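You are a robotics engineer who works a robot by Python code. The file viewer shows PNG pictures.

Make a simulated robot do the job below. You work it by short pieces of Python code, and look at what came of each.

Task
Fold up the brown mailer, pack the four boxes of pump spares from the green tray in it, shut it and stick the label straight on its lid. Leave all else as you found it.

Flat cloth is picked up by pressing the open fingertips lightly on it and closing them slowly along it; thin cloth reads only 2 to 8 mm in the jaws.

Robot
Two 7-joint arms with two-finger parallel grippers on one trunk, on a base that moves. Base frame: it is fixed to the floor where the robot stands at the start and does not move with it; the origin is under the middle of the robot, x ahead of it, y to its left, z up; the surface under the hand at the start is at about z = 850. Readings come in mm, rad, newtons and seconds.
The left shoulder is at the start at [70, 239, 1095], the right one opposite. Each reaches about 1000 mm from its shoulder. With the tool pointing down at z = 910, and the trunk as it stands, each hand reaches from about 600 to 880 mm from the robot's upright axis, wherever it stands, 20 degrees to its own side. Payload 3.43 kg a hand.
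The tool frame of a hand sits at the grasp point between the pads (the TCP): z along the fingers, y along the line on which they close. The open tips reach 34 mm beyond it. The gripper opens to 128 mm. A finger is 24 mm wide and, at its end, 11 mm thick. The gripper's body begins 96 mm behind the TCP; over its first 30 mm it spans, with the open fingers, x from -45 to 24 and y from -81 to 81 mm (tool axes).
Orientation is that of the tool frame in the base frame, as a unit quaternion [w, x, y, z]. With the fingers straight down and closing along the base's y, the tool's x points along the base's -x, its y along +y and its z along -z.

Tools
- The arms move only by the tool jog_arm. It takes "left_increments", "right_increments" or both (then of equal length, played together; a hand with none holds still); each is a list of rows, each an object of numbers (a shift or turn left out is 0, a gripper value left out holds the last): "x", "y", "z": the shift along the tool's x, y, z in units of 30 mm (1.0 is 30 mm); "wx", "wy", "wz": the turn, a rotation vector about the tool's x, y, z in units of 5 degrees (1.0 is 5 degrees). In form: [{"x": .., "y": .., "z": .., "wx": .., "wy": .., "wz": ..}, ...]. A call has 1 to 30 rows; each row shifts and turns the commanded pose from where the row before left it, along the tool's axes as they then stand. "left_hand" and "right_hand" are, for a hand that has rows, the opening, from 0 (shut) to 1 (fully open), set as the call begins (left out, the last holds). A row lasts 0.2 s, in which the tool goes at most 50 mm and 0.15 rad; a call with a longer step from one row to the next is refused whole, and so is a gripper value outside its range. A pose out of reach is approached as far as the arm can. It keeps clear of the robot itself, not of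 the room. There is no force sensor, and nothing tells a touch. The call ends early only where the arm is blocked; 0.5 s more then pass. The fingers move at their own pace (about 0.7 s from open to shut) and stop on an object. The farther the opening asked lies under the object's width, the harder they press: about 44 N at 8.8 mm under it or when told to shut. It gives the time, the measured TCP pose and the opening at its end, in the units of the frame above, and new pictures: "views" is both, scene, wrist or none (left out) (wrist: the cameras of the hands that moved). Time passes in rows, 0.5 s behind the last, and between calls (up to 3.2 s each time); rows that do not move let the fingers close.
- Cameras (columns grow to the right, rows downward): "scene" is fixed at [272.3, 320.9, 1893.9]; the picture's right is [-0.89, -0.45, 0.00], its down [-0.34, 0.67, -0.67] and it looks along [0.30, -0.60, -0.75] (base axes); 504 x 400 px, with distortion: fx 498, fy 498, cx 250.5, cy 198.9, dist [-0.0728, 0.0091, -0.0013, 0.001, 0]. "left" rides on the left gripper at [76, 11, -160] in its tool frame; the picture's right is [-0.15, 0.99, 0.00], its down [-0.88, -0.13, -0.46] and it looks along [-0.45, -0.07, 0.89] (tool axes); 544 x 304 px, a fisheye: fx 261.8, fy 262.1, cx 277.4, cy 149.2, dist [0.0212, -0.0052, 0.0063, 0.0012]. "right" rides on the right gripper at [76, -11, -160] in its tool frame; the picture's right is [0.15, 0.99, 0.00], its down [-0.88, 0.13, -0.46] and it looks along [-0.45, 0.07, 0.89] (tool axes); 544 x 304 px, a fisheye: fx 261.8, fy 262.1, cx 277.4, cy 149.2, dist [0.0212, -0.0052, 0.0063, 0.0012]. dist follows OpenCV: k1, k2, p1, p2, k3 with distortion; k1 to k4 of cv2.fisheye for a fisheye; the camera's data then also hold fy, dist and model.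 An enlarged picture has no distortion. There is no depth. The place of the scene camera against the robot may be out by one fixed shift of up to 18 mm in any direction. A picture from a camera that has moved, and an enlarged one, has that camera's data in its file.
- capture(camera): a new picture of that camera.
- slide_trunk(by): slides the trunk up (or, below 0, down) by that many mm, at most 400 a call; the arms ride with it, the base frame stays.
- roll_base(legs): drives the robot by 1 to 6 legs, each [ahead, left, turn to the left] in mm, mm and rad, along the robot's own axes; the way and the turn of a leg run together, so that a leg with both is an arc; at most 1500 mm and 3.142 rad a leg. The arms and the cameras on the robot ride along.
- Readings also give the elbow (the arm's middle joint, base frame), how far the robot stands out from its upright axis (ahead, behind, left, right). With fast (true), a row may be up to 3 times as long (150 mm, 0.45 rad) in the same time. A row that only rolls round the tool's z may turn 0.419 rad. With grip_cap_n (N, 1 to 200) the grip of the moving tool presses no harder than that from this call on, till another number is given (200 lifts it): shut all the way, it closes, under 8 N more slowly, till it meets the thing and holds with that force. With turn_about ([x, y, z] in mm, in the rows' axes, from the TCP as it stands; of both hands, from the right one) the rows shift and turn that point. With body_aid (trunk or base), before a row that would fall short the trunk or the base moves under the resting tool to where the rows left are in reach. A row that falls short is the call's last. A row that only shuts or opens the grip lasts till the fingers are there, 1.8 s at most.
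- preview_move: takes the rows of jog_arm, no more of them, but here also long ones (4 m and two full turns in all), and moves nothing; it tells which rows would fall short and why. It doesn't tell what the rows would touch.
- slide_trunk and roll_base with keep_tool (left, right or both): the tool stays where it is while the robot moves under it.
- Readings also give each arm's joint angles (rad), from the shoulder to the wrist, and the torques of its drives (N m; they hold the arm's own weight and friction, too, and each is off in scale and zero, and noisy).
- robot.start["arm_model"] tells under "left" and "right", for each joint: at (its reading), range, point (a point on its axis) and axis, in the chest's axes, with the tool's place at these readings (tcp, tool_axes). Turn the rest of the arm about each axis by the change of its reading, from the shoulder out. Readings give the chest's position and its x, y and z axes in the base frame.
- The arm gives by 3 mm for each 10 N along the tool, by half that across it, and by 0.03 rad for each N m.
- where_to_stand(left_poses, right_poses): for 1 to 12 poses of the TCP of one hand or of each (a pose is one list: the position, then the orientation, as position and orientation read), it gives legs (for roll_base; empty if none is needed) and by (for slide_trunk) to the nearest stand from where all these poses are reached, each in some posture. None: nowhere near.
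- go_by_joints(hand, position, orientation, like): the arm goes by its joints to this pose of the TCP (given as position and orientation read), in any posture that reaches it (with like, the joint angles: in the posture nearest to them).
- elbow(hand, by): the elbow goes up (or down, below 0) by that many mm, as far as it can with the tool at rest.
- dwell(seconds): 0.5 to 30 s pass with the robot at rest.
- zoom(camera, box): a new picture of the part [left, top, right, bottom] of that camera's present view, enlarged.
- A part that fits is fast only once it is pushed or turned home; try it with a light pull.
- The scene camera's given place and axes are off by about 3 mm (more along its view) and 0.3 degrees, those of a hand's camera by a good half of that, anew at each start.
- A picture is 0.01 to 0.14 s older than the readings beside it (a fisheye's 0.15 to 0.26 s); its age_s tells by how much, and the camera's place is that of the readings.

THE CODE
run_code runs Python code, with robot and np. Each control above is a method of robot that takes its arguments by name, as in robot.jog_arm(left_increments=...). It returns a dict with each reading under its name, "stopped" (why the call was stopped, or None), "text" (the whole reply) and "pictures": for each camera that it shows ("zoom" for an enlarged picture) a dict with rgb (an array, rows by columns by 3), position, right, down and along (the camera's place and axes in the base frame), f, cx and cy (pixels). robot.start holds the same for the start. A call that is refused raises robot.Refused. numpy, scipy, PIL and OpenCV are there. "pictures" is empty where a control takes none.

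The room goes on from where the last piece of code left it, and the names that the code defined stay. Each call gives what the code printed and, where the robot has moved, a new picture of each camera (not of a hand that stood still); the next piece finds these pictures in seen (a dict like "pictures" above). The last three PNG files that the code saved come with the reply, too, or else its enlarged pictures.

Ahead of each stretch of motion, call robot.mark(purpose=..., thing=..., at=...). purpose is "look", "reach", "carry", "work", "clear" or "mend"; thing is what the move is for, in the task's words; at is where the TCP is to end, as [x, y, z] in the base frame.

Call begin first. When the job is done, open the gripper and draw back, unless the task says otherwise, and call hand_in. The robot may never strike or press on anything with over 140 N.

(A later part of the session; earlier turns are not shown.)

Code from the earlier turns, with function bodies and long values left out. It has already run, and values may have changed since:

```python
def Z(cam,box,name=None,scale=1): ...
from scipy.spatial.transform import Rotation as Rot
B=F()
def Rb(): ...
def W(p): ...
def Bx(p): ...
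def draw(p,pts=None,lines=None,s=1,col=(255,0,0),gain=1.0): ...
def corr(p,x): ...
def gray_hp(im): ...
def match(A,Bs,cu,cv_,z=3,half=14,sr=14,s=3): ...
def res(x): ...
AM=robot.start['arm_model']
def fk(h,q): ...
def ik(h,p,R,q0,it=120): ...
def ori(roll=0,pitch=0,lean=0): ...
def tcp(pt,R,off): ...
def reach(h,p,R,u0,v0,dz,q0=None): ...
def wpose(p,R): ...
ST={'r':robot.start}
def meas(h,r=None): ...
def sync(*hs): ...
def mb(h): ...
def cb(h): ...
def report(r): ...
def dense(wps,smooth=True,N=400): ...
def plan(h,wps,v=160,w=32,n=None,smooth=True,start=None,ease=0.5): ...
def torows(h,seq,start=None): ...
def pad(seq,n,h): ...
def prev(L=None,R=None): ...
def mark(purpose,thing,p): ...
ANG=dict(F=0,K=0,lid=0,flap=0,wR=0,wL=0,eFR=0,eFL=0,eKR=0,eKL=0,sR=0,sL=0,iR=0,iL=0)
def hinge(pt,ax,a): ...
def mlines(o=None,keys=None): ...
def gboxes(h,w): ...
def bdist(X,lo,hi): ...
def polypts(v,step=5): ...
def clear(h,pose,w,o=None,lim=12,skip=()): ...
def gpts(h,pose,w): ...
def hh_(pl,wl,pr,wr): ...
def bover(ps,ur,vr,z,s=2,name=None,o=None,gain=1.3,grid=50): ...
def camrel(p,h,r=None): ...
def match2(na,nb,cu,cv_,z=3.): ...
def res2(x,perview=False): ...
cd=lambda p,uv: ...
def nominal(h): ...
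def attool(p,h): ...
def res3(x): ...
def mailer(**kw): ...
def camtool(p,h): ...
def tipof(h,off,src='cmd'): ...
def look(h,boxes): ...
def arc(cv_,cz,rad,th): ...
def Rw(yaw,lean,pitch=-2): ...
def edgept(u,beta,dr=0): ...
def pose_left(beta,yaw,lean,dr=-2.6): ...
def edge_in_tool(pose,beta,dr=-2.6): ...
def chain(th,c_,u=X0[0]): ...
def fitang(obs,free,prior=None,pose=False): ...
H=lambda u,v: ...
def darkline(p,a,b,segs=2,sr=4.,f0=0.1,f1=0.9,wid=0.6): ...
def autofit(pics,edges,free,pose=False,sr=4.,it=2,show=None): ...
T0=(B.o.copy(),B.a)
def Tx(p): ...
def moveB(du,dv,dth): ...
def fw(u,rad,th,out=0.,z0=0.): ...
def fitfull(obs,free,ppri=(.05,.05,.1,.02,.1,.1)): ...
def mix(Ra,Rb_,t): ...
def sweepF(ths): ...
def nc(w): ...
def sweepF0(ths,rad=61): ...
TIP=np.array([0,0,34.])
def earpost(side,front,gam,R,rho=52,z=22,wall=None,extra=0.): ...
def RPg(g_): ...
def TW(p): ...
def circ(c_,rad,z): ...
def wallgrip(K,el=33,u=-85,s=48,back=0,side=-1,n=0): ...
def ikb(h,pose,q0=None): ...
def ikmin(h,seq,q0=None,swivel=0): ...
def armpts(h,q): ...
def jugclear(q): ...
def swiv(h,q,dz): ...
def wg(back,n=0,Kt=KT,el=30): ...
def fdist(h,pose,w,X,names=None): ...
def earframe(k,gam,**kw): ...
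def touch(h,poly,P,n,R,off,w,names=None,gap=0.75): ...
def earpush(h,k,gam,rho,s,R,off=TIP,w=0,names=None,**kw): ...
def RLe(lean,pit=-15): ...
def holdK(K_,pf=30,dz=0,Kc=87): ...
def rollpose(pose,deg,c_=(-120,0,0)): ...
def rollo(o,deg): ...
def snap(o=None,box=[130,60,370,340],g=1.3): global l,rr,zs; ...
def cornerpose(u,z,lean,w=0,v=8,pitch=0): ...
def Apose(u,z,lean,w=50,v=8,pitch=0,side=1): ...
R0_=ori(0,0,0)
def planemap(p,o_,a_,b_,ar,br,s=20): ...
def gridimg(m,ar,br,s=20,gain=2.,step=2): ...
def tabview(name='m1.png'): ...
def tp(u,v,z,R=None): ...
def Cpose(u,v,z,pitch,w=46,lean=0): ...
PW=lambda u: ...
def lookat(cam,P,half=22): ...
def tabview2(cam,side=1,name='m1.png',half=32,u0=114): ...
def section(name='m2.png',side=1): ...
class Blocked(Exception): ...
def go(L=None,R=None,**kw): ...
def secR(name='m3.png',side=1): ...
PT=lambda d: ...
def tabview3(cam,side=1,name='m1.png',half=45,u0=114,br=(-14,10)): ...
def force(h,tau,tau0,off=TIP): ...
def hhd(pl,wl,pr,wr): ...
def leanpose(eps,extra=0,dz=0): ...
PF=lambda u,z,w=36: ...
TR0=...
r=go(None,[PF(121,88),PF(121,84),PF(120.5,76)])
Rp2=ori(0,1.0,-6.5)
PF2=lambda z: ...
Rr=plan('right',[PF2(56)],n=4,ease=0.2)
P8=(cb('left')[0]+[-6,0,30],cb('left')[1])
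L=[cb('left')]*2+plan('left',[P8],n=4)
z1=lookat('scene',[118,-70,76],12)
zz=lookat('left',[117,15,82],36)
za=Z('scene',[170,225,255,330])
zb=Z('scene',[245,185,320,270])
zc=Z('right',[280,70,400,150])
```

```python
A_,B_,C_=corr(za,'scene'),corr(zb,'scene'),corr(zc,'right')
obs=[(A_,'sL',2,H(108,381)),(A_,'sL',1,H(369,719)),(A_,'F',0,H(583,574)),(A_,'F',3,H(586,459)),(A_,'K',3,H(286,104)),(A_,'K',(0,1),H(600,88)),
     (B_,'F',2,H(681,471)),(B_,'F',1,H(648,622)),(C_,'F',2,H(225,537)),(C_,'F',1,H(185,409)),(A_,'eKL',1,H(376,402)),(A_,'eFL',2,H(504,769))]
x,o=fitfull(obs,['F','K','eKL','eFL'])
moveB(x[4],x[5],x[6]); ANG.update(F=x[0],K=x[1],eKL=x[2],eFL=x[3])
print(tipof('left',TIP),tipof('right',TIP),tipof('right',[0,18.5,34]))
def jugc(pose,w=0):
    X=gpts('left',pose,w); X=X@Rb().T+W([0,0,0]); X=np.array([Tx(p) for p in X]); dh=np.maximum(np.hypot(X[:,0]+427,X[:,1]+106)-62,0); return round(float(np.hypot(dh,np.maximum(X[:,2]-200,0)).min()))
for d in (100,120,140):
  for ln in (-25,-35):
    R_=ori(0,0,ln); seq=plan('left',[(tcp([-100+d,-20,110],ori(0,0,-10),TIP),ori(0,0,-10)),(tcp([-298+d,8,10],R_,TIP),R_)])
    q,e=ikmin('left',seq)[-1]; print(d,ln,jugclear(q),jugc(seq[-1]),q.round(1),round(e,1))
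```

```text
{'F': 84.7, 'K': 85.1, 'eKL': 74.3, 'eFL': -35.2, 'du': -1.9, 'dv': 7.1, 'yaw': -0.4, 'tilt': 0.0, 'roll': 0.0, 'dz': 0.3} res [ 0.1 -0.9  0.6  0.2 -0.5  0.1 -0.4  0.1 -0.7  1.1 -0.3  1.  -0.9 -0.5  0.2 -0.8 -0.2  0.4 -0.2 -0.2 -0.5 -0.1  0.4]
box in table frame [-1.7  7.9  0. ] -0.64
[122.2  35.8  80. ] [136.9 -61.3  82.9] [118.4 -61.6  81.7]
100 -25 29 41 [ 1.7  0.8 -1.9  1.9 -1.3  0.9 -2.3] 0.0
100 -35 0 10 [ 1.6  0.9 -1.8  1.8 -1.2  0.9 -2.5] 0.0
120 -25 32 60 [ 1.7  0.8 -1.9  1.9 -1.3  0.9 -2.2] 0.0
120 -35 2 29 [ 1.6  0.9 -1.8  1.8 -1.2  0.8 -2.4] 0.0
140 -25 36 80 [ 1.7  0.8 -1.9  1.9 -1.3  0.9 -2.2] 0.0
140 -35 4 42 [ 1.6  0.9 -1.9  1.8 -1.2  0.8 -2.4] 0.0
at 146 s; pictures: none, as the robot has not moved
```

```python
R20=ori(0,20,0); HOLD=tp(118,-4,34,R20)
E=[earpush('left','eFL',g_,50,42,R0_) for g_ in (-58,-36,-10,20,50,80,110,135,155)]
print([(p[0]+p[1]@TIP).round().tolist() for p in E])
st_=E[0][0]+R0_@TIP
L=plan('left',[tp(100,28,102,ori(0,2,-36)),tp(-20,-40,112,ori(0,2,-18)),tp(st_[0]+8,st_[1]+2,100,ori(0,0,-3)),E[0]],v=170,w=30)
Ra=[tp(136,-61,86,ori(0,1,-4)),tp(133,-59,92,ori(0,2,-3)),tp(126,-52,95,ori(0,4,-2))]
Rr=Ra+plan('right',[tp(119,-34,92,ori(0,12,0)),tp(118,-18,68,R20),HOLD],start=Ra[-1],v=85,w=25)
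n=max(len(L),len(Rr)); L=pad(L,n,'left'); Rr=pad(Rr,n,'right')
for a_,b_ in zip(L,Rr): print((a_[0]+a_[1]@TIP).round(),(b_[0]+b_[1]@TIP).round(),hhd(a_,0,b_,37)[0],clear('right',b_,37,lim=5),clear('left',a_,0,lim=10))
print([jugclear(q) for q,e in ikmin('left',L)]); prev(L,Rr)
```

```text
[[-125.0, -134.0, 38.0], [-146.0, -127.0, 38.0], [-164.0, -106.0, 40.0], [-172.0, -84.0, 42.0], [-166.0, -56.0, 45.0], [-143.0, -34.0, 47.0], [-115.0, -28.0, 47.0], [-94.0, -33.0, 47.0], [-79.0, -45.0, 46.0]]
[112.  33.  93.] [136. -61.  86.] 12.7 [('iR', 'f+0', 4.8)] []
[ 84.  21. 105.] [133. -59.  92.] 12.2 [] []
[ 54.   6. 109.] [126. -52.  95.] 5.0 [] []
[ 24. -11. 111.] [123. -46.  95.] 23.3 [] []
[ -5. -30. 112.] [120. -36.  93.] 41.3 [] []
[-33. -51. 112.] [118. -27.  84.] 59.0 [] []
[-58. -74. 110.] [118. -19.  70.] 77.2 [] []
[-82. -99. 108.] [118. -13.  56.] 97.4 [] []
[-106. -123.  104.] [118.  -7.  41.] 112.8 [] []
[-121. -134.   87.] [118.  -4.  34.] 117.5 [] []
[-124. -134.   54.] [118.  -4.  34.] 112.3 [] []
[-125. -134.   38.] [118.  -4.  34.] 111.4 [] []
[89, 112, 127, 140, 151, 161, 169, 175, 180, 174, 153, 142]
preview: every row is in reach
at 146 s; pictures: scene
```

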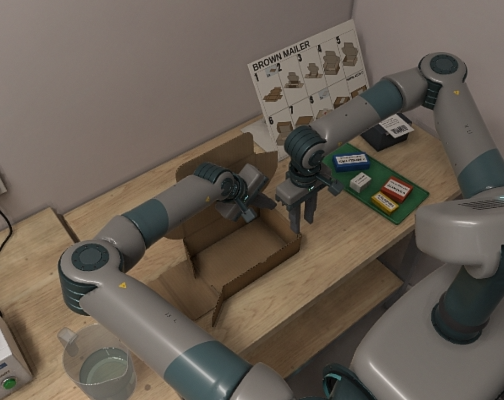

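```python
L=plan('left',[tp(95,35,103,ori(0,1,-38)),tp(25,22,110,ori(0,2,-28)),tp(-60,-55,112,ori(0,2,-12)),tp(st_[0]+6,st_[1]+2,100,ori(0,0,-2)),E[0]],v=180,w=32)
Ra=[tp(136,-61,86,ori(0,1,-4)),tp(135,-61,91,ori(0,1,-4)),tp(133,-60,93,ori(0,2,-3))]
Rr=Ra+plan('right',[tp(119,-32,92,ori(0,14,0))],start=Ra[-1],v=50,w=18)
n=max(len(L),len(Rr)); L=pad(L,n,'left'); Rr=pad(Rr,n,'right')
print([hhd(a_,0,b_,37)[0] for a_,b_ in zip(L,Rr)],[clear('left',a_,0,lim=10) for a_ in L])
if min(hhd(a_,0,b_,37)[0] for a_,b_ in zip(L,Rr))>11 and prev(L,Rr):
    mark('reach','front left ear of the brown mailer',E[0][0]); r=go(L,Rr); snap(None,[150,130,350,340])
    secR('m1.png')
```

```text
[18.1, 26.1, 31.5, 44.5, 57.4, 68.3, 79.4, 92.7, 105.6, 111.9, 112.7, 113.1] [[], [], [], [], [], [], [], [], [], [], [], []]
preview: every row is in reach
L tcp [-123.9 -136.6   71.2] meas-cmd [ 1.2 -2.1 -0.4] [-0.3 -0.1  0.2] w 0.0 elb [-429. -125.  458.] q [ 1.9  0.5 -2.1  2.3 -1.5  1.1 -1.4]
R tcp [119.3 -42.7 123. ] meas-cmd [ 0.3 -2.5 -2. ] [ 0.5 -0.6 -0.1] w 34.2 elb [ 445. -136.  421.] q [ 1.8  0.6 -1.8  2.2 -1.7  1.4 -1.5]
t 149.9 chest [ -14.6 -561.1  335.6]
at 150 s; pictures: scene, right, left, m2.png, m3.png, m1.png
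```

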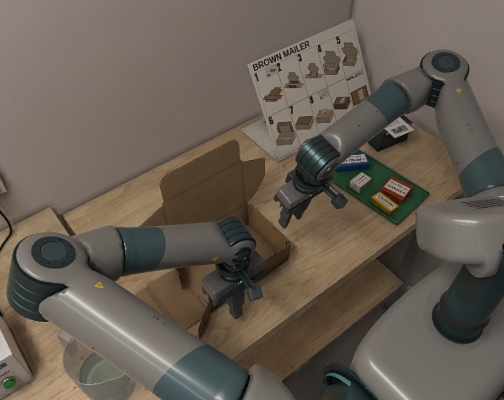

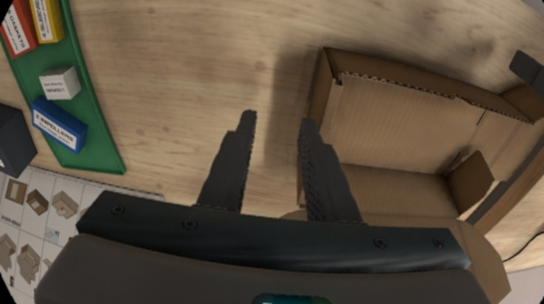

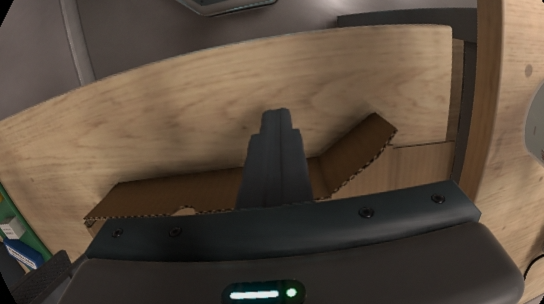

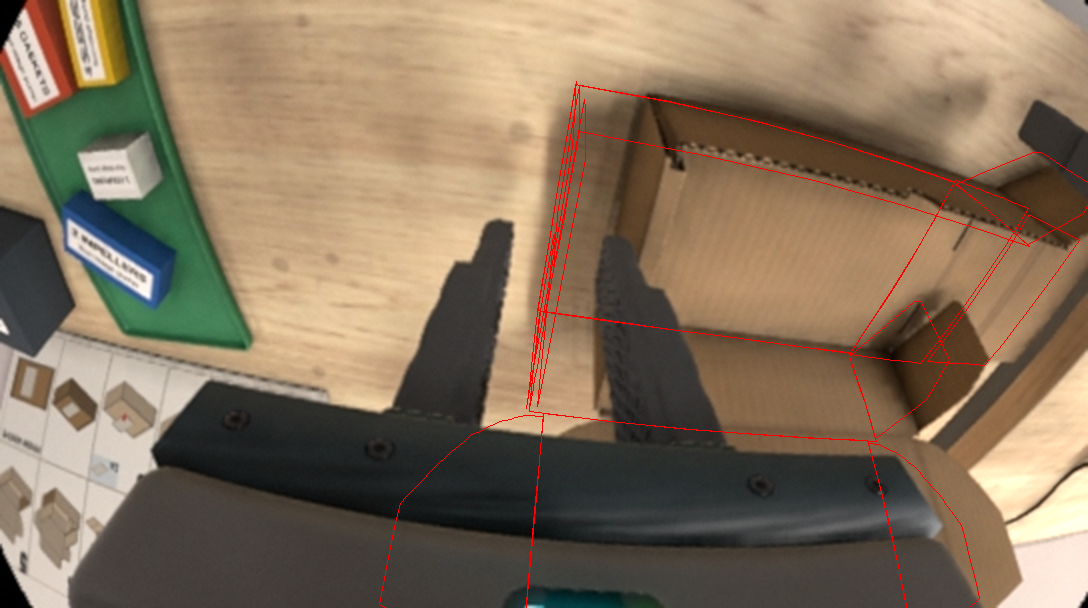

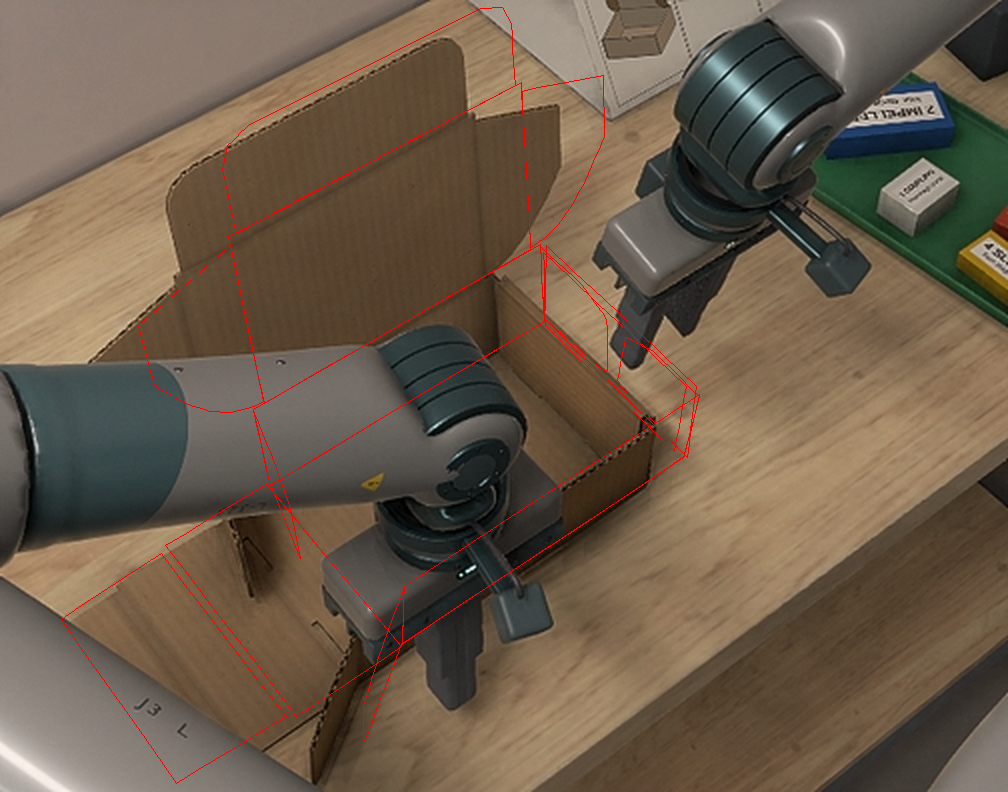

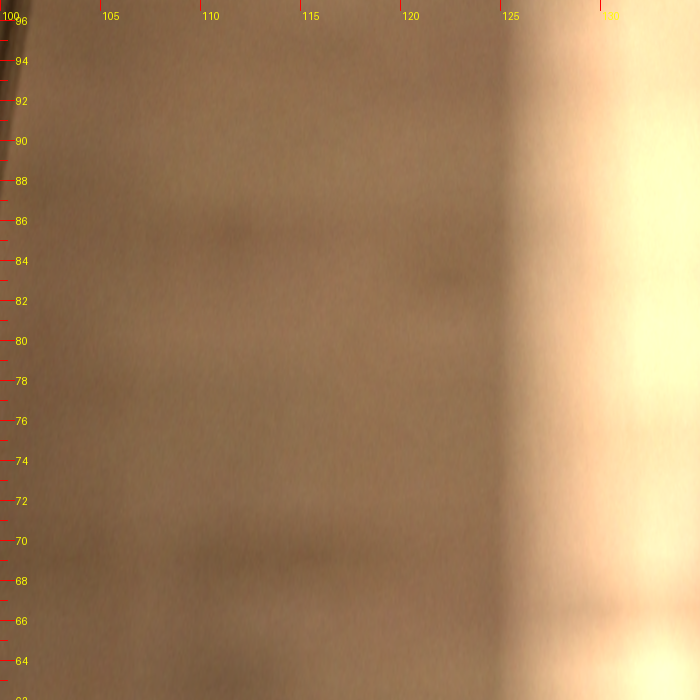

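```python
zb=Z('scene',[235,180,310,270]); draw(corr(zb,'scene'),lines=[],s=2,gain=1.7).save('m1.png')
zc=Z('right',[295,35,415,135]); draw(corr(zc,'right'),lines=[],s=2,gain=1.6).save('m2.png')
zd=Z('left',[290,90,450,230]); draw(corr(zd,'left'),lines=[],s=2,gain=1.6).save('m3.png')
```

```text
at 150 s; pictures: m1.png, m2.png, m3.png
```

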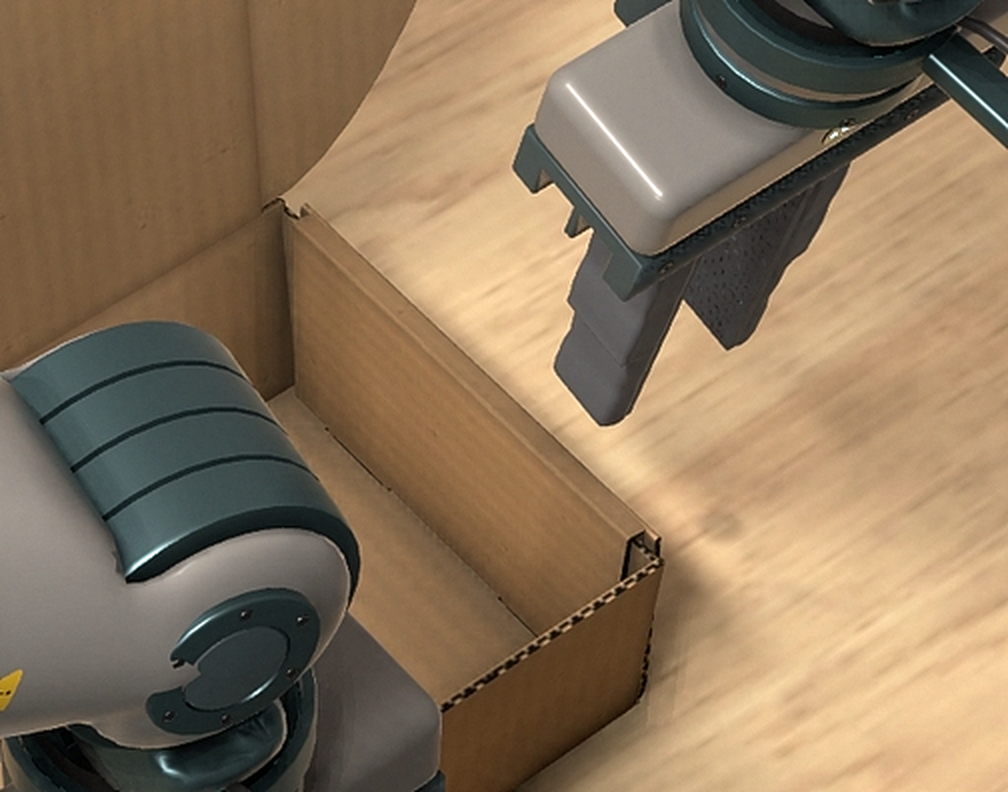

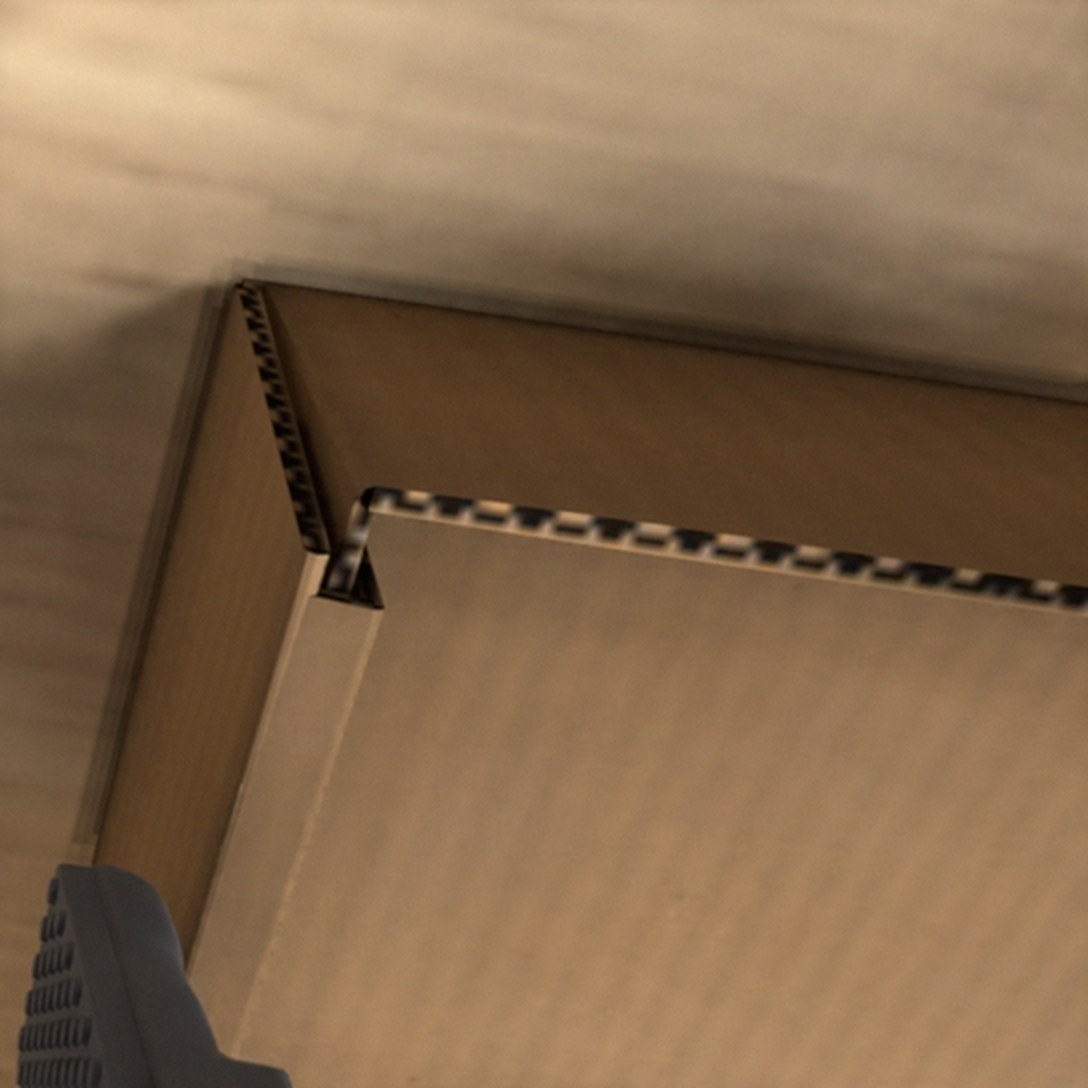

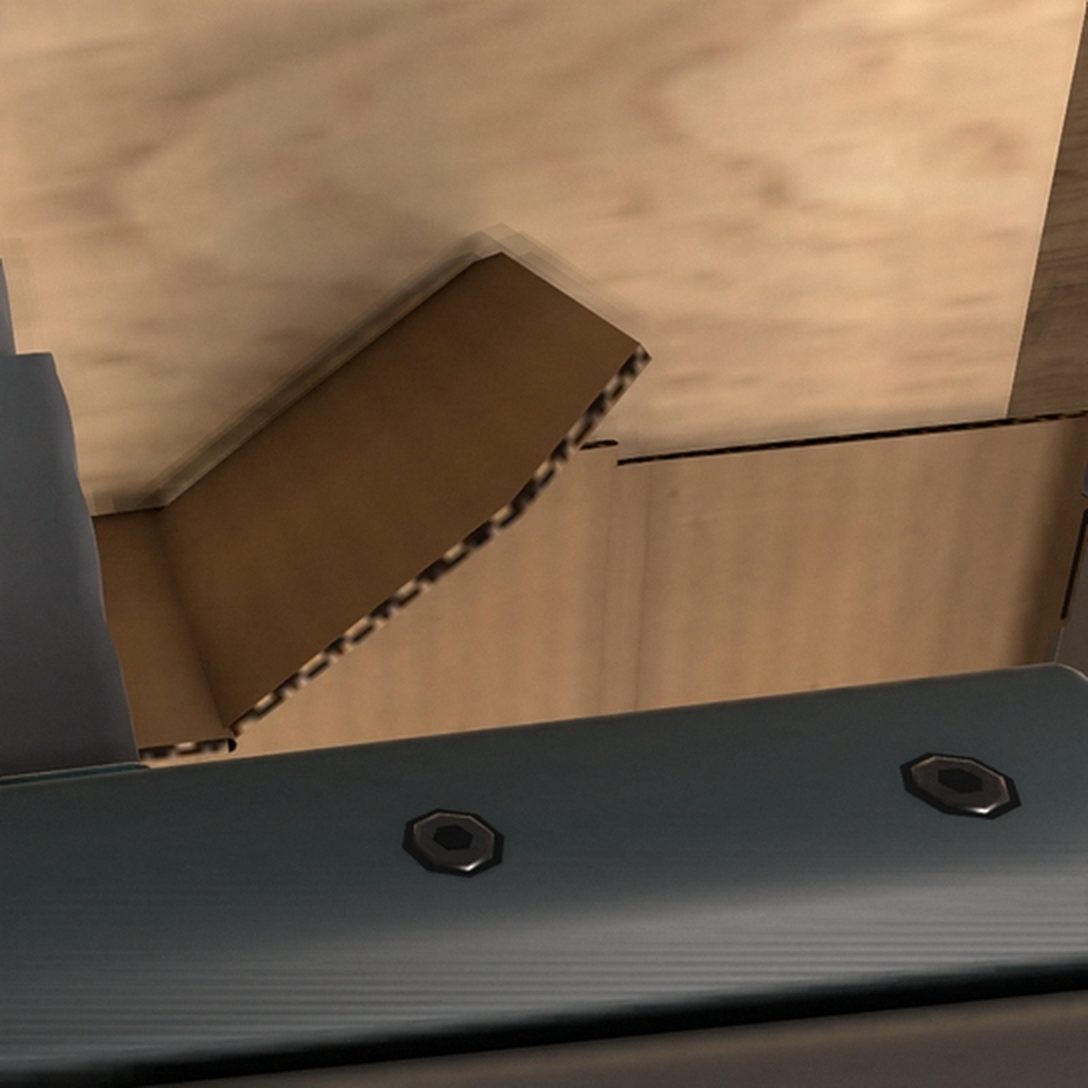

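```python
B_,C_,D_=corr(zb,'scene'),corr(zc,'right'),corr(zd,'left')
obs=[(B_,'F',2,H(660,562)),(B_,'F',1,H(634,703)),(B_,'K',2,H(281,202)),(C_,'F',2,H(369,500)),(C_,'F',1,H(260,287)),(C_,'F',(2,3),H(1000,592)),
     (D_,'F',0,H(163,510)),(D_,'F',3,H(230,743)),(D_,'eFL',2,H(503,254)),(D_,'sL',1,H(617,445))]
x,o=fitfull(obs,['F','K','eFL'],ppri=(.005,.005,.02,.1,.3,.1))
moveB(x[3],x[4],x[5]); ANG.update(F=x[0],K=x[1],eFL=x[2])
print(tipof('left',TIP),tipof('right',TIP))
HOLD=tp(118,-4,34,R20)
Rr=plan('right',[tp(119,-30,94,ori(0,16,0)),tp(118,-19,70,R20),HOLD],v=90,w=25)
E=[earpush('left','eFL',g_,50,42,R0_) for g_ in (-58,-36,-10,20,50,80,110,135,155)]
L=plan('left',[E[0]],n=4)
n=max(len(L),len(Rr)); L=pad(L,n,'left'); Rr=pad(Rr,n,'right')
for a_,b_ in zip(L,Rr): print((a_[0]+a_[1]@TIP).round(),(b_[0]+b_[1]@TIP).round(),clear('right',b_,34,lim=7),clear('left',a_,0,lim=10))
rr=robot.capture(camera='right')['pictures']['right']; draw(corr(rr,'right'),lines=mlines(mailer()),s=2,gain=1.3).save('m1.png')
```

```text
{'F': 84.5, 'K': 84.6, 'eFL': -34.1, 'du': -40.9, 'dv': -3.4, 'yaw': 0.9, 'tilt': 0.2, 'roll': -0.0, 'dz': -2.0} res [ 0.6 -0.6 -1.2  0.6  0.  -0.   0.3 -0.2  1.2  0.2  0.3 -1.4  0.7 -0.1  0.7  0.1 -0.1 -0.5 -0.7]
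box in table frame [-42.6   4.9   0. ] 0.31
[ -86.3 -129.7   37.6] [159.4 -31.2  92. ]
[ -93. -131.   38.] [151. -31.  93.] [] []
[-106. -132.   37.] [133. -31.  94.] [] []
[-118. -134.   37.] [119. -28.  91.] [] []
[-125. -135.   37.] [118. -21.  75.] [] []
[-125. -135.   37.] [118. -15.  59.] [] []
[-125. -135.   37.] [118.  -8.  42.] [] []
[-125. -135.   37.] [118.  -4.  34.] [] []
at 150 s; pictures: m1.png
```

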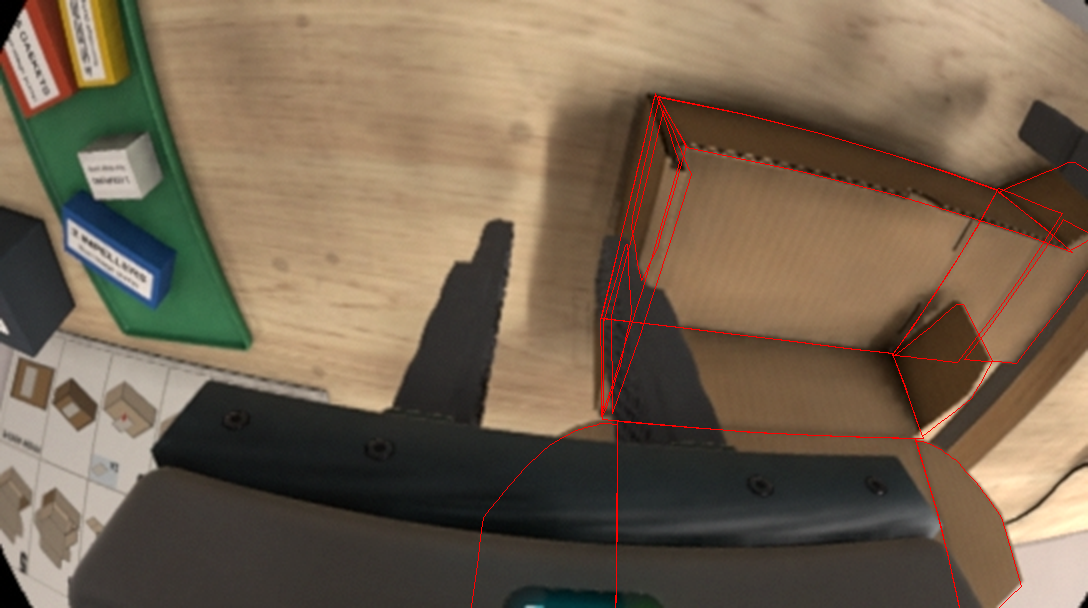

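```python
import copy
def withbase(du,dv,dz,fn):
    r0=ST['r']; r1=dict(r0); d_=TW([du,dv,dz])-TW([0,0,0]); r1['chest position']=(np.array(r0['chest position'])+d_).tolist(); ST['r']=r1
    try: return fn(d_)
    finally: ST['r']=r0
def TP(u,v,z,R,off=TIP):  # pose given in table frame -> box frame
    Q=Rb().T@Rot.from_euler('z',T0[1]).as_matrix(); return tcp(Bx(TW([u,v,z])),Q@R,off),Q@R
print(Tx(ST['r']['chest position']))
for bs in (0,50,90,130):
    def f(d_):
        out=[]; sh=Rb().T@d_
        for ub in (120,):
            for ln in (-25,-35):
                s0=(cb('left')[0]+sh,cb('left')[1]); seq=plan('left',[TP(ub-100,-20,110,ori(0,0,-10)),TP(ub-298,13,10,ori(0,0,ln))],start=s0); q,e=ikmin('left',seq)[-1]; out.append((ln,jugclear(q)))
        s0=(cb('right')[0]+sh,cb('right')[1])
        for P_ in (TP(440,90,10,ori(0,0,0)),TP(470,-85,10,ori(0,0,0)),TP(630,60,100,ori(0,75,0))):
            q,e=ikmin('right',plan('right',[P_],start=s0))[-1]; out.append((armpts('right',q)[1].round().tolist(),round(e)))
        return out
    print(bs,withbase(bs,0,0,f))
```

```text
[ -22.6 -553.1  335.6]
0 [(-25, 104), (-35, 94), ([555.0, -224.0, 329.0], 378), ([628.0, -372.0, 364.0], 332), ([561.0, -253.0, 234.0], 614)]
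50 [(-25, 98), (-35, 86), ([592.0, -208.0, 332.0], 342), ([666.0, -341.0, 381.0], 286), ([595.0, -249.0, 198.0], 632)]
90 [(-25, 95), (-35, 81), ([618.0, -192.0, 334.0], 315), ([693.0, -312.0, 396.0], 249), ([623.0, -233.0, 197.0], 632)]
130 [(-25, 92), (-35, 79), ([642.0, -176.0, 336.0], 289), ([713.0, -279.0, 413.0], 212), ([649.0, -216.0, 196.0], 633)]
at 150 s; pictures: none, as the robot has not moved
```

```python
print(T0, B.a, TW([0,0,0]), TW([100,0,0]), Tx(W([0,0,0])))
P_=TP(440,90,10,ori(0,0,0)); print(P_)
seq=plan('right',[P_]); print(len(seq),[(q.round(1).tolist(),round(e)) for q,e in ikmin('right',seq)])
print(AM['right']['range'])
```

```text
(array([ 608.1, -321.2,  850.2]), np.float64(-0.43371431912059094)) -0.42832234435144884 [ 608.1 -321.2  850.2] [ 566.  -411.9  850.2] [-42.6   4.9   0. ]
(array([483.1,  82.5,  44. ]), array([[ 1., -0.,  0.],
       [-0., -1.,  0.],
       [ 0.,  0., -1.]]))
16 [([1.8, 0.7, -1.8, 2.2, -1.7, 1.4, -1.6], 0), ([1.8, 0.7, -1.8, 2.2, -1.7, 1.3, -1.8], 0), ([1.8, 0.8, -1.9, 2.2, -1.7, 1.3, -2.0], 0), ([1.8, 0.8, -1.9, 2.1, -1.7, 1.3, -2.2], 0), ([1.8, 0.9, -1.9, 2.1, -1.7, 1.3, -2.4], 0), ([1.8, 0.9, -1.9, 2.0, -1.6, 1.3, -2.6], 0), ([1.8, 0.9, -1.9, 2.0, -1.6, 1.3, -2.7], 0), ([1.8, 1.0, -1.9, 1.9, -1.6, 1.3, -2.9], 0), ([1.8, 1.0, -1.9, 1.9, -1.6, 1.3, -3.0], 35), ([1.7, 1.0, -1.9, 1.8, -1.6, 1.3, -3.0], 90), ([1.7, 1.0, -1.9, 1.8, -1.5, 1.3, -3.0], 144), ([1.7, 1.0, -1.8, 1.7, -1.5, 1.3, -3.0], 197), ([1.6, 1.0, -1.8, 1.6, -1.5, 1.4, -3.0], 249), ([1.6, 1.0, -1.7, 1.6, -1.5, 1.4, -3.0], 301), ([1.6, 1.0, -1.7, 1.5, -1.6, 1.4, -3.0], 352), ([1.6, 1.0, -1.7, 1.4, -1.6, 1.4, -3.0], 378)]
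[[-1.15192, 2.96706], [-0.40143, 2.56563], [-2.56563, 2.56563], [0.03491, 2.51327], [-2.86234, 2.86234], [-2.00713, 2.00713], [-3.00197, 3.00197]]
at 150 s; pictures: none, as the robot has not moved
```

```python
def TP(u,v,z,R,off=TIP):
    Q=Rot.from_euler('z',T0[1]-B.a).as_matrix(); return tcp(Bx(TW([u,v,z])),Q@R,off),Q@R
for bs in (0,50,90,130):
    def f(d_):
        out=[]; sh=Rb().T@d_
        for ub in (120,):
            for ln in (-25,-35):
                s0=(cb('left')[0]+sh,cb('left')[1]); seq=plan('left',[TP(ub-100,-20,110,ori(0,0,-10)),TP(ub-298,13,10,ori(0,0,ln))],start=s0); q,e=ikmin('left',seq)[-1]; out.append((ln,jugclear(q),round(e)))
        s0=(cb('right')[0]+sh,cb('right')[1])
        for P_ in (TP(440,90,10,ori(0,0,0)),TP(470,-85,10,ori(0,0,0)),TP(630,60,100,ori(90,75,0)),TP(630,60,100,ori(-90,75,0))):
            q,e=ikmin('right',plan('right',[P_],start=s0))[-1]; out.append((armpts('right',q)[1].round().tolist(),round(e)))
        return out
    print(bs,withbase(bs,0,0,f))
```

```text
0 [(-25, 30, 0), (-35, -1, 0), ([551.0, -220.0, 357.0], 0), ([629.0, -375.0, 348.0], 0), ([635.0, -527.0, 260.0], 184), ([632.0, -531.0, 249.0], 38)]
50 [(-25, 30, 0), (-35, 0, 0), ([588.0, -204.0, 358.0], 0), ([671.0, -347.0, 353.0], 0), ([685.0, -524.0, 257.0], 186), ([676.0, -536.0, 225.0], 82)]
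90 [(-25, 30, 0), (-35, 0, 0), ([614.0, -189.0, 360.0], 0), ([700.0, -320.0, 356.0], 0), ([725.0, -519.0, 258.0], 189), ([709.0, -538.0, 203.0], 119)]
130 [(-25, 31, 0), (-35, 1, 0), ([638.0, -172.0, 360.0], 0), ([726.0, -290.0, 360.0], 0), ([774.0, -474.0, 321.0], 228), ([773.0, -478.0, 310.0], 218)]
at 150 s; pictures: none, as the robot has not moved
```

```python
for ub in (110,140):
  for ln in (-20,-25,-30):
    row=[]
    for pit in (-12,0,12):
        seq=plan('left',[TP(ub-100,-20,110,ori(0,0,-10)),TP(ub-298,13,12,ori(0,pit,ln))]); q,e=ikmin('left',seq)[-1]; row.append((pit,jugclear(q),jugc(seq[-1]),armpts('left',q)[1].round().tolist()))
    print(ub,ln,row)
```

```text
110 -20 [(-12, 44, 84, [-524.0, -146.0, 348.0]), (0, 44, 71, [-549.0, -167.0, 366.0]), (12, 38, 56, [-562.0, -181.0, 382.0])]
110 -25 [(-12, 31, 66, [-538.0, -156.0, 334.0]), (0, 30, 52, [-564.0, -180.0, 351.0]), (12, 23, 35, [-578.0, -196.0, 368.0])]
110 -30 [(-12, 17, 49, [-550.0, -166.0, 320.0]), (0, 15, 35, [-576.0, -192.0, 336.0]), (12, 7, 16, [-592.0, -210.0, 354.0])]
140 -20 [(-12, 46, 110, [-506.0, -132.0, 346.0]), (0, 51, 99, [-529.0, -150.0, 366.0]), (12, 48, 83, [-539.0, -161.0, 386.0])]
140 -25 [(-12, 33, 91, [-521.0, -143.0, 332.0]), (0, 35, 79, [-545.0, -163.0, 351.0]), (12, 31, 62, [-557.0, -175.0, 371.0])]
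140 -30 [(-12, 18, 74, [-533.0, -153.0, 317.0]), (0, 19, 60, [-559.0, -175.0, 335.0]), (12, 15, 38, [-572.0, -189.0, 357.0])]
at 150 s; pictures: none, as the robot has not moved
```

```python
mark('reach','right double wall of the brown mailer',HOLD[0]); r=go(None,Rr,rw=34)
r=go(None,[HOLD]*2,rw=0,grip_cap_n=200)
D=np.array([168,-2,0.]); 
Rr=plan('right',[(HOLD[0]+D+[0,0,1],R20)],v=130); n=len(Rr)
fr=np.array([(p[0]-HOLD[0])@D/(D@D) for p in Rr]); p0=cb('left')[0]
L=[(p0+D*f+(E[0][0]-p0)*f,mix(cb('left')[1],R0_,f)) for f in fr]
print([jugclear(q) for q,e in ikmin('left',L)])
if r['right_grip_width']>6 and prev(L,Rr):
    mark('carry','the brown mailer',Rr[-1][0]); r=go(L,Rr); moveB(D[0],D[1],0); snap(None,[190,100,390,310])
```

```text
L tcp [ -85.4 -131.8   70.9] meas-cmd [ 0.9 -2.1 -0.7] [-0.3 -0.1  0.2] w 0.0 elb [-388. -115.  459.] q [ 1.9  0.5 -2.1  2.3 -1.6  1.1 -1.4]
R tcp [118.8 -18.7  63.6] meas-cmd [ 0.8 -3.  -2.3] [ 0.2 -0.5 -0.2] w 34.2 elb [ 444. -107.  382.] q [ 1.7  0.5 -1.9  2.2 -2.   1.4 -1.4]
t 151.8 chest [  16.7 -559.1  337.8]
L tcp [ -85.3 -131.7   71. ] meas-cmd [ 1.  -2.1 -0.6] [-0.3 -0.1  0.2] w 0.0 elb [-388. -115.  459.] q [ 1.9  0.5 -2.1  2.3 -1.6  1.1 -1.4]
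R tcp [118.2 -19.4  63.8] meas-cmd [ 0.2 -3.7 -2.1] [ 0.4 -0.4 -0.2] w 8.6 elb [ 443. -108.  382.] q [ 1.7  0.5 -1.9  2.2 -2.   1.4 -1.4]
t 152.5 chest [  16.7 -559.2  337.7]
[144, 151, 158, 162, 164, 166, 169, 171]
preview: every row is in reach
L tcp [  44.7 -138.3   69.7] meas-cmd [ 1.6 -1.6 -1.7] [-0.4  0.3  0.3] w 0.0 elb [-259.  -82.  453.] q [ 1.9  0.1 -2.   2.1 -1.5  1.1 -1.3]
R tcp [287.  -20.4  65.8] meas-cmd [ 1.  -2.8 -1.1] [ 0.4 -0.5  0.2] w 8.6 elb [ 587. -224.  376.] q [ 1.8  1.  -2.   2.3 -2.   1.2 -1.7]
t 155.4 chest [  18.6 -558.4  333.8]
box in table frame [125.4   3.8   0. ] 0.31
at 155 s; pictures: scene, right, left, m1.png, m2.png, m3.png
```

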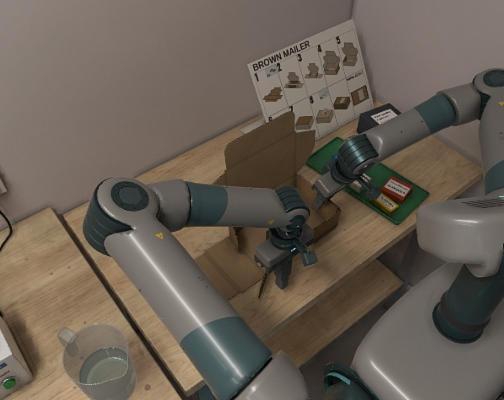

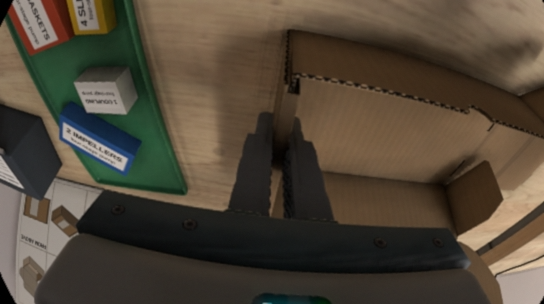

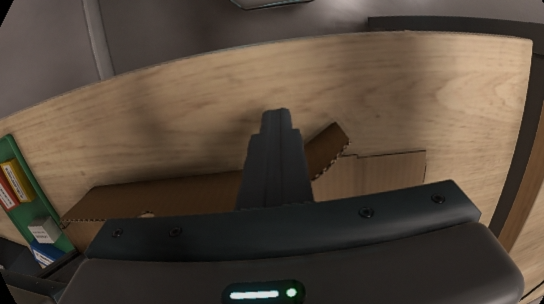

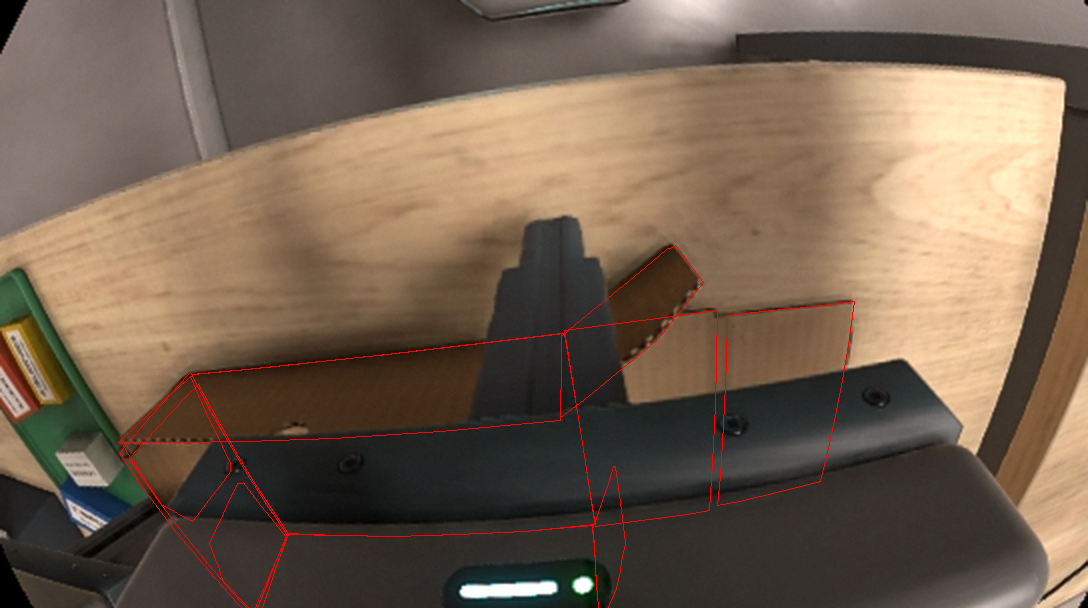

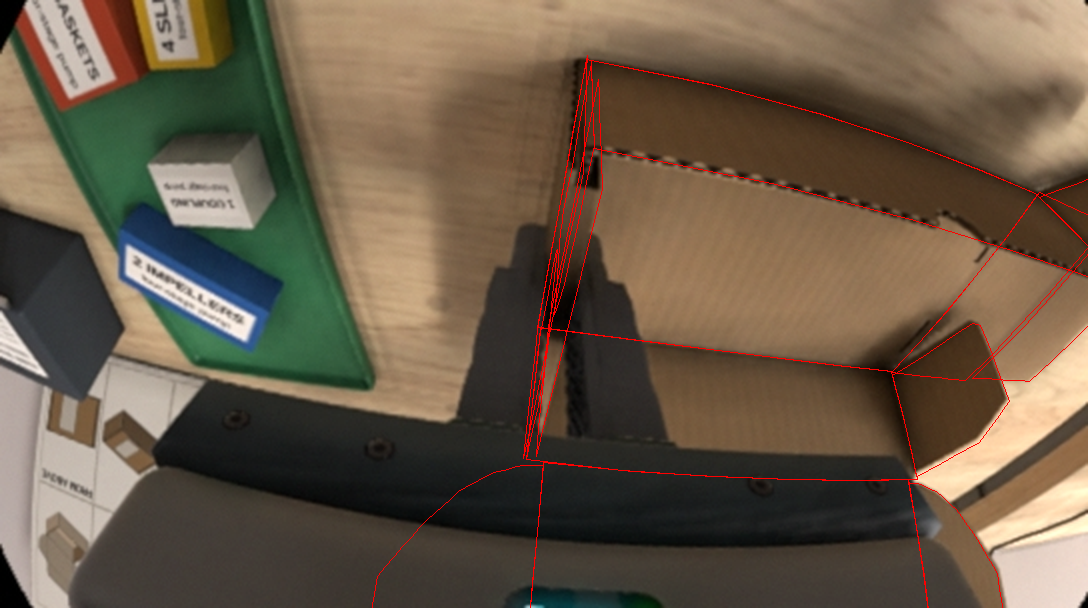

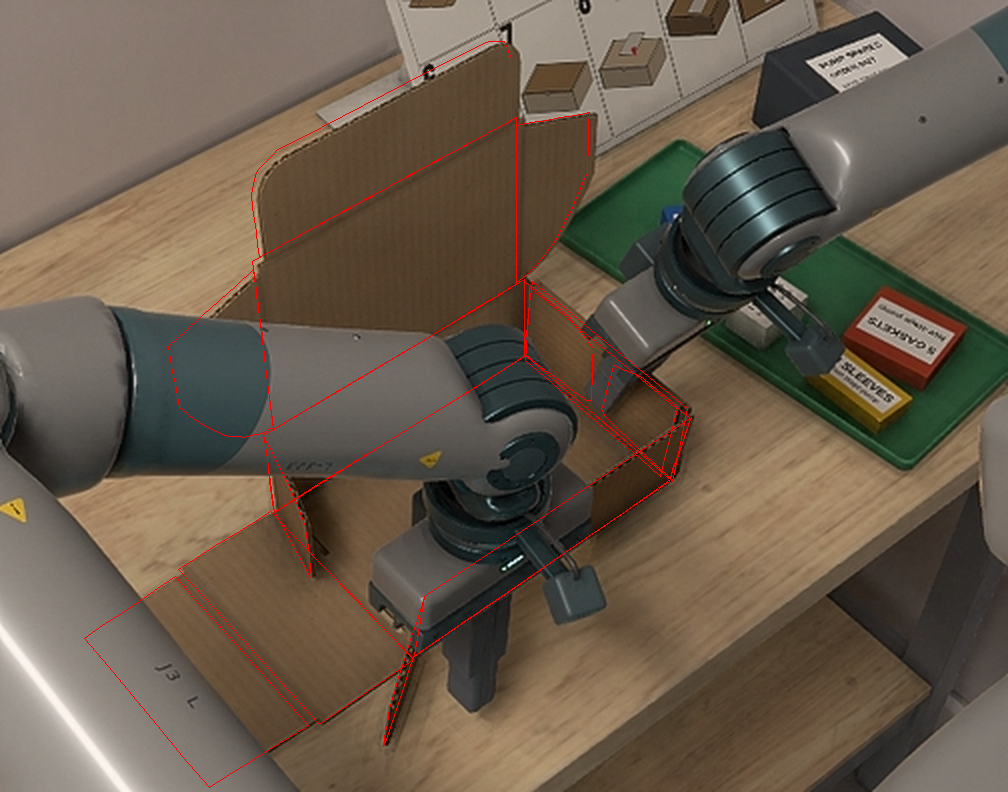

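```python
Rtray2=rr; Rtray2z=[Z('right',b) for b in ([0,0,130,90],[50,50,160,130],[40,85,160,190],[0,90,90,210])]
E=[earpush('left','eFL',g_,50,42,R0_) for g_ in (-36,-10,20,50,80,110,135,156)]
La=plan('left',E,v=105)
Lb=plan('left',[tp(-96,-28,68),tp(-125,-16,100,ori(0,0,-5)),tp(-200,-4,104,ori(0,0,-14))],start=E[-1],v=150)
L=La+Lb; HOLDp=(HOLD[0]+[0,0,-6],R20); Rr=plan('right',[HOLDp],n=2)
for p in L: print((p[0]+p[1]@TIP).round(),clear('left',p,0,mailer(eFL=75),lim=10,skip=('eFL',)))
print([jugclear(q) for q,e in ikmin('left',L)])
if prev(L,Rr):
    mark('work','front left ear of the brown mailer',E[-1][0]); r=go(L,Rr); ANG['eFL']=75; snap(None,[160,130,360,340])
```

```text
[-135. -132.   38.] []
[-152. -122.   39.] []
[-165. -105.   40.] []
[-172.  -86.   42.] []
[-170.  -66.   44.] []
[-161.  -47.   46.] []
[-145.  -35.   47.] []
[-125.  -29.   47.] []
[-104.  -30.   47.] []
[-86. -39.  47.] []
[-79. -46.  46.] []
[-85. -38.  55.] []
[-100.  -26.   73.] []
[-115.  -19.   94.] []
[-137.  -13.  101.] []
[-162.   -8.  103.] []
[-187.   -5.  104.] []
[-200.   -4.  104.] []
[168, 164, 161, 159, 157, 156, 157, 159, 162, 167, 169, 170, 170, 169, 162, 153, 147, 144]
preview: every row is in reach
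L tcp [-207.1   -7.5  134.8] meas-cmd [ 1.2 -3.5 -2.2] [-0.3  0.3  0.1] w 0.0 elb [-576. -120.  437.] q [ 1.9  0.5 -1.9  1.9 -1.3  1.1 -1.8]
R tcp [117.6 -18.6  64.1] meas-cmd [-0.4 -2.9  4.2] [ 0.6 -0.5  0.1] w 8.6 elb [ 420. -221.  376.] q [ 1.8  1.  -2.   2.3 -2.   1.2 -1.7]
t 159.5 chest [-149.9 -556.8  333.9]
at 160 s; pictures: scene, left, m1.png, m2.png, m3.png
```

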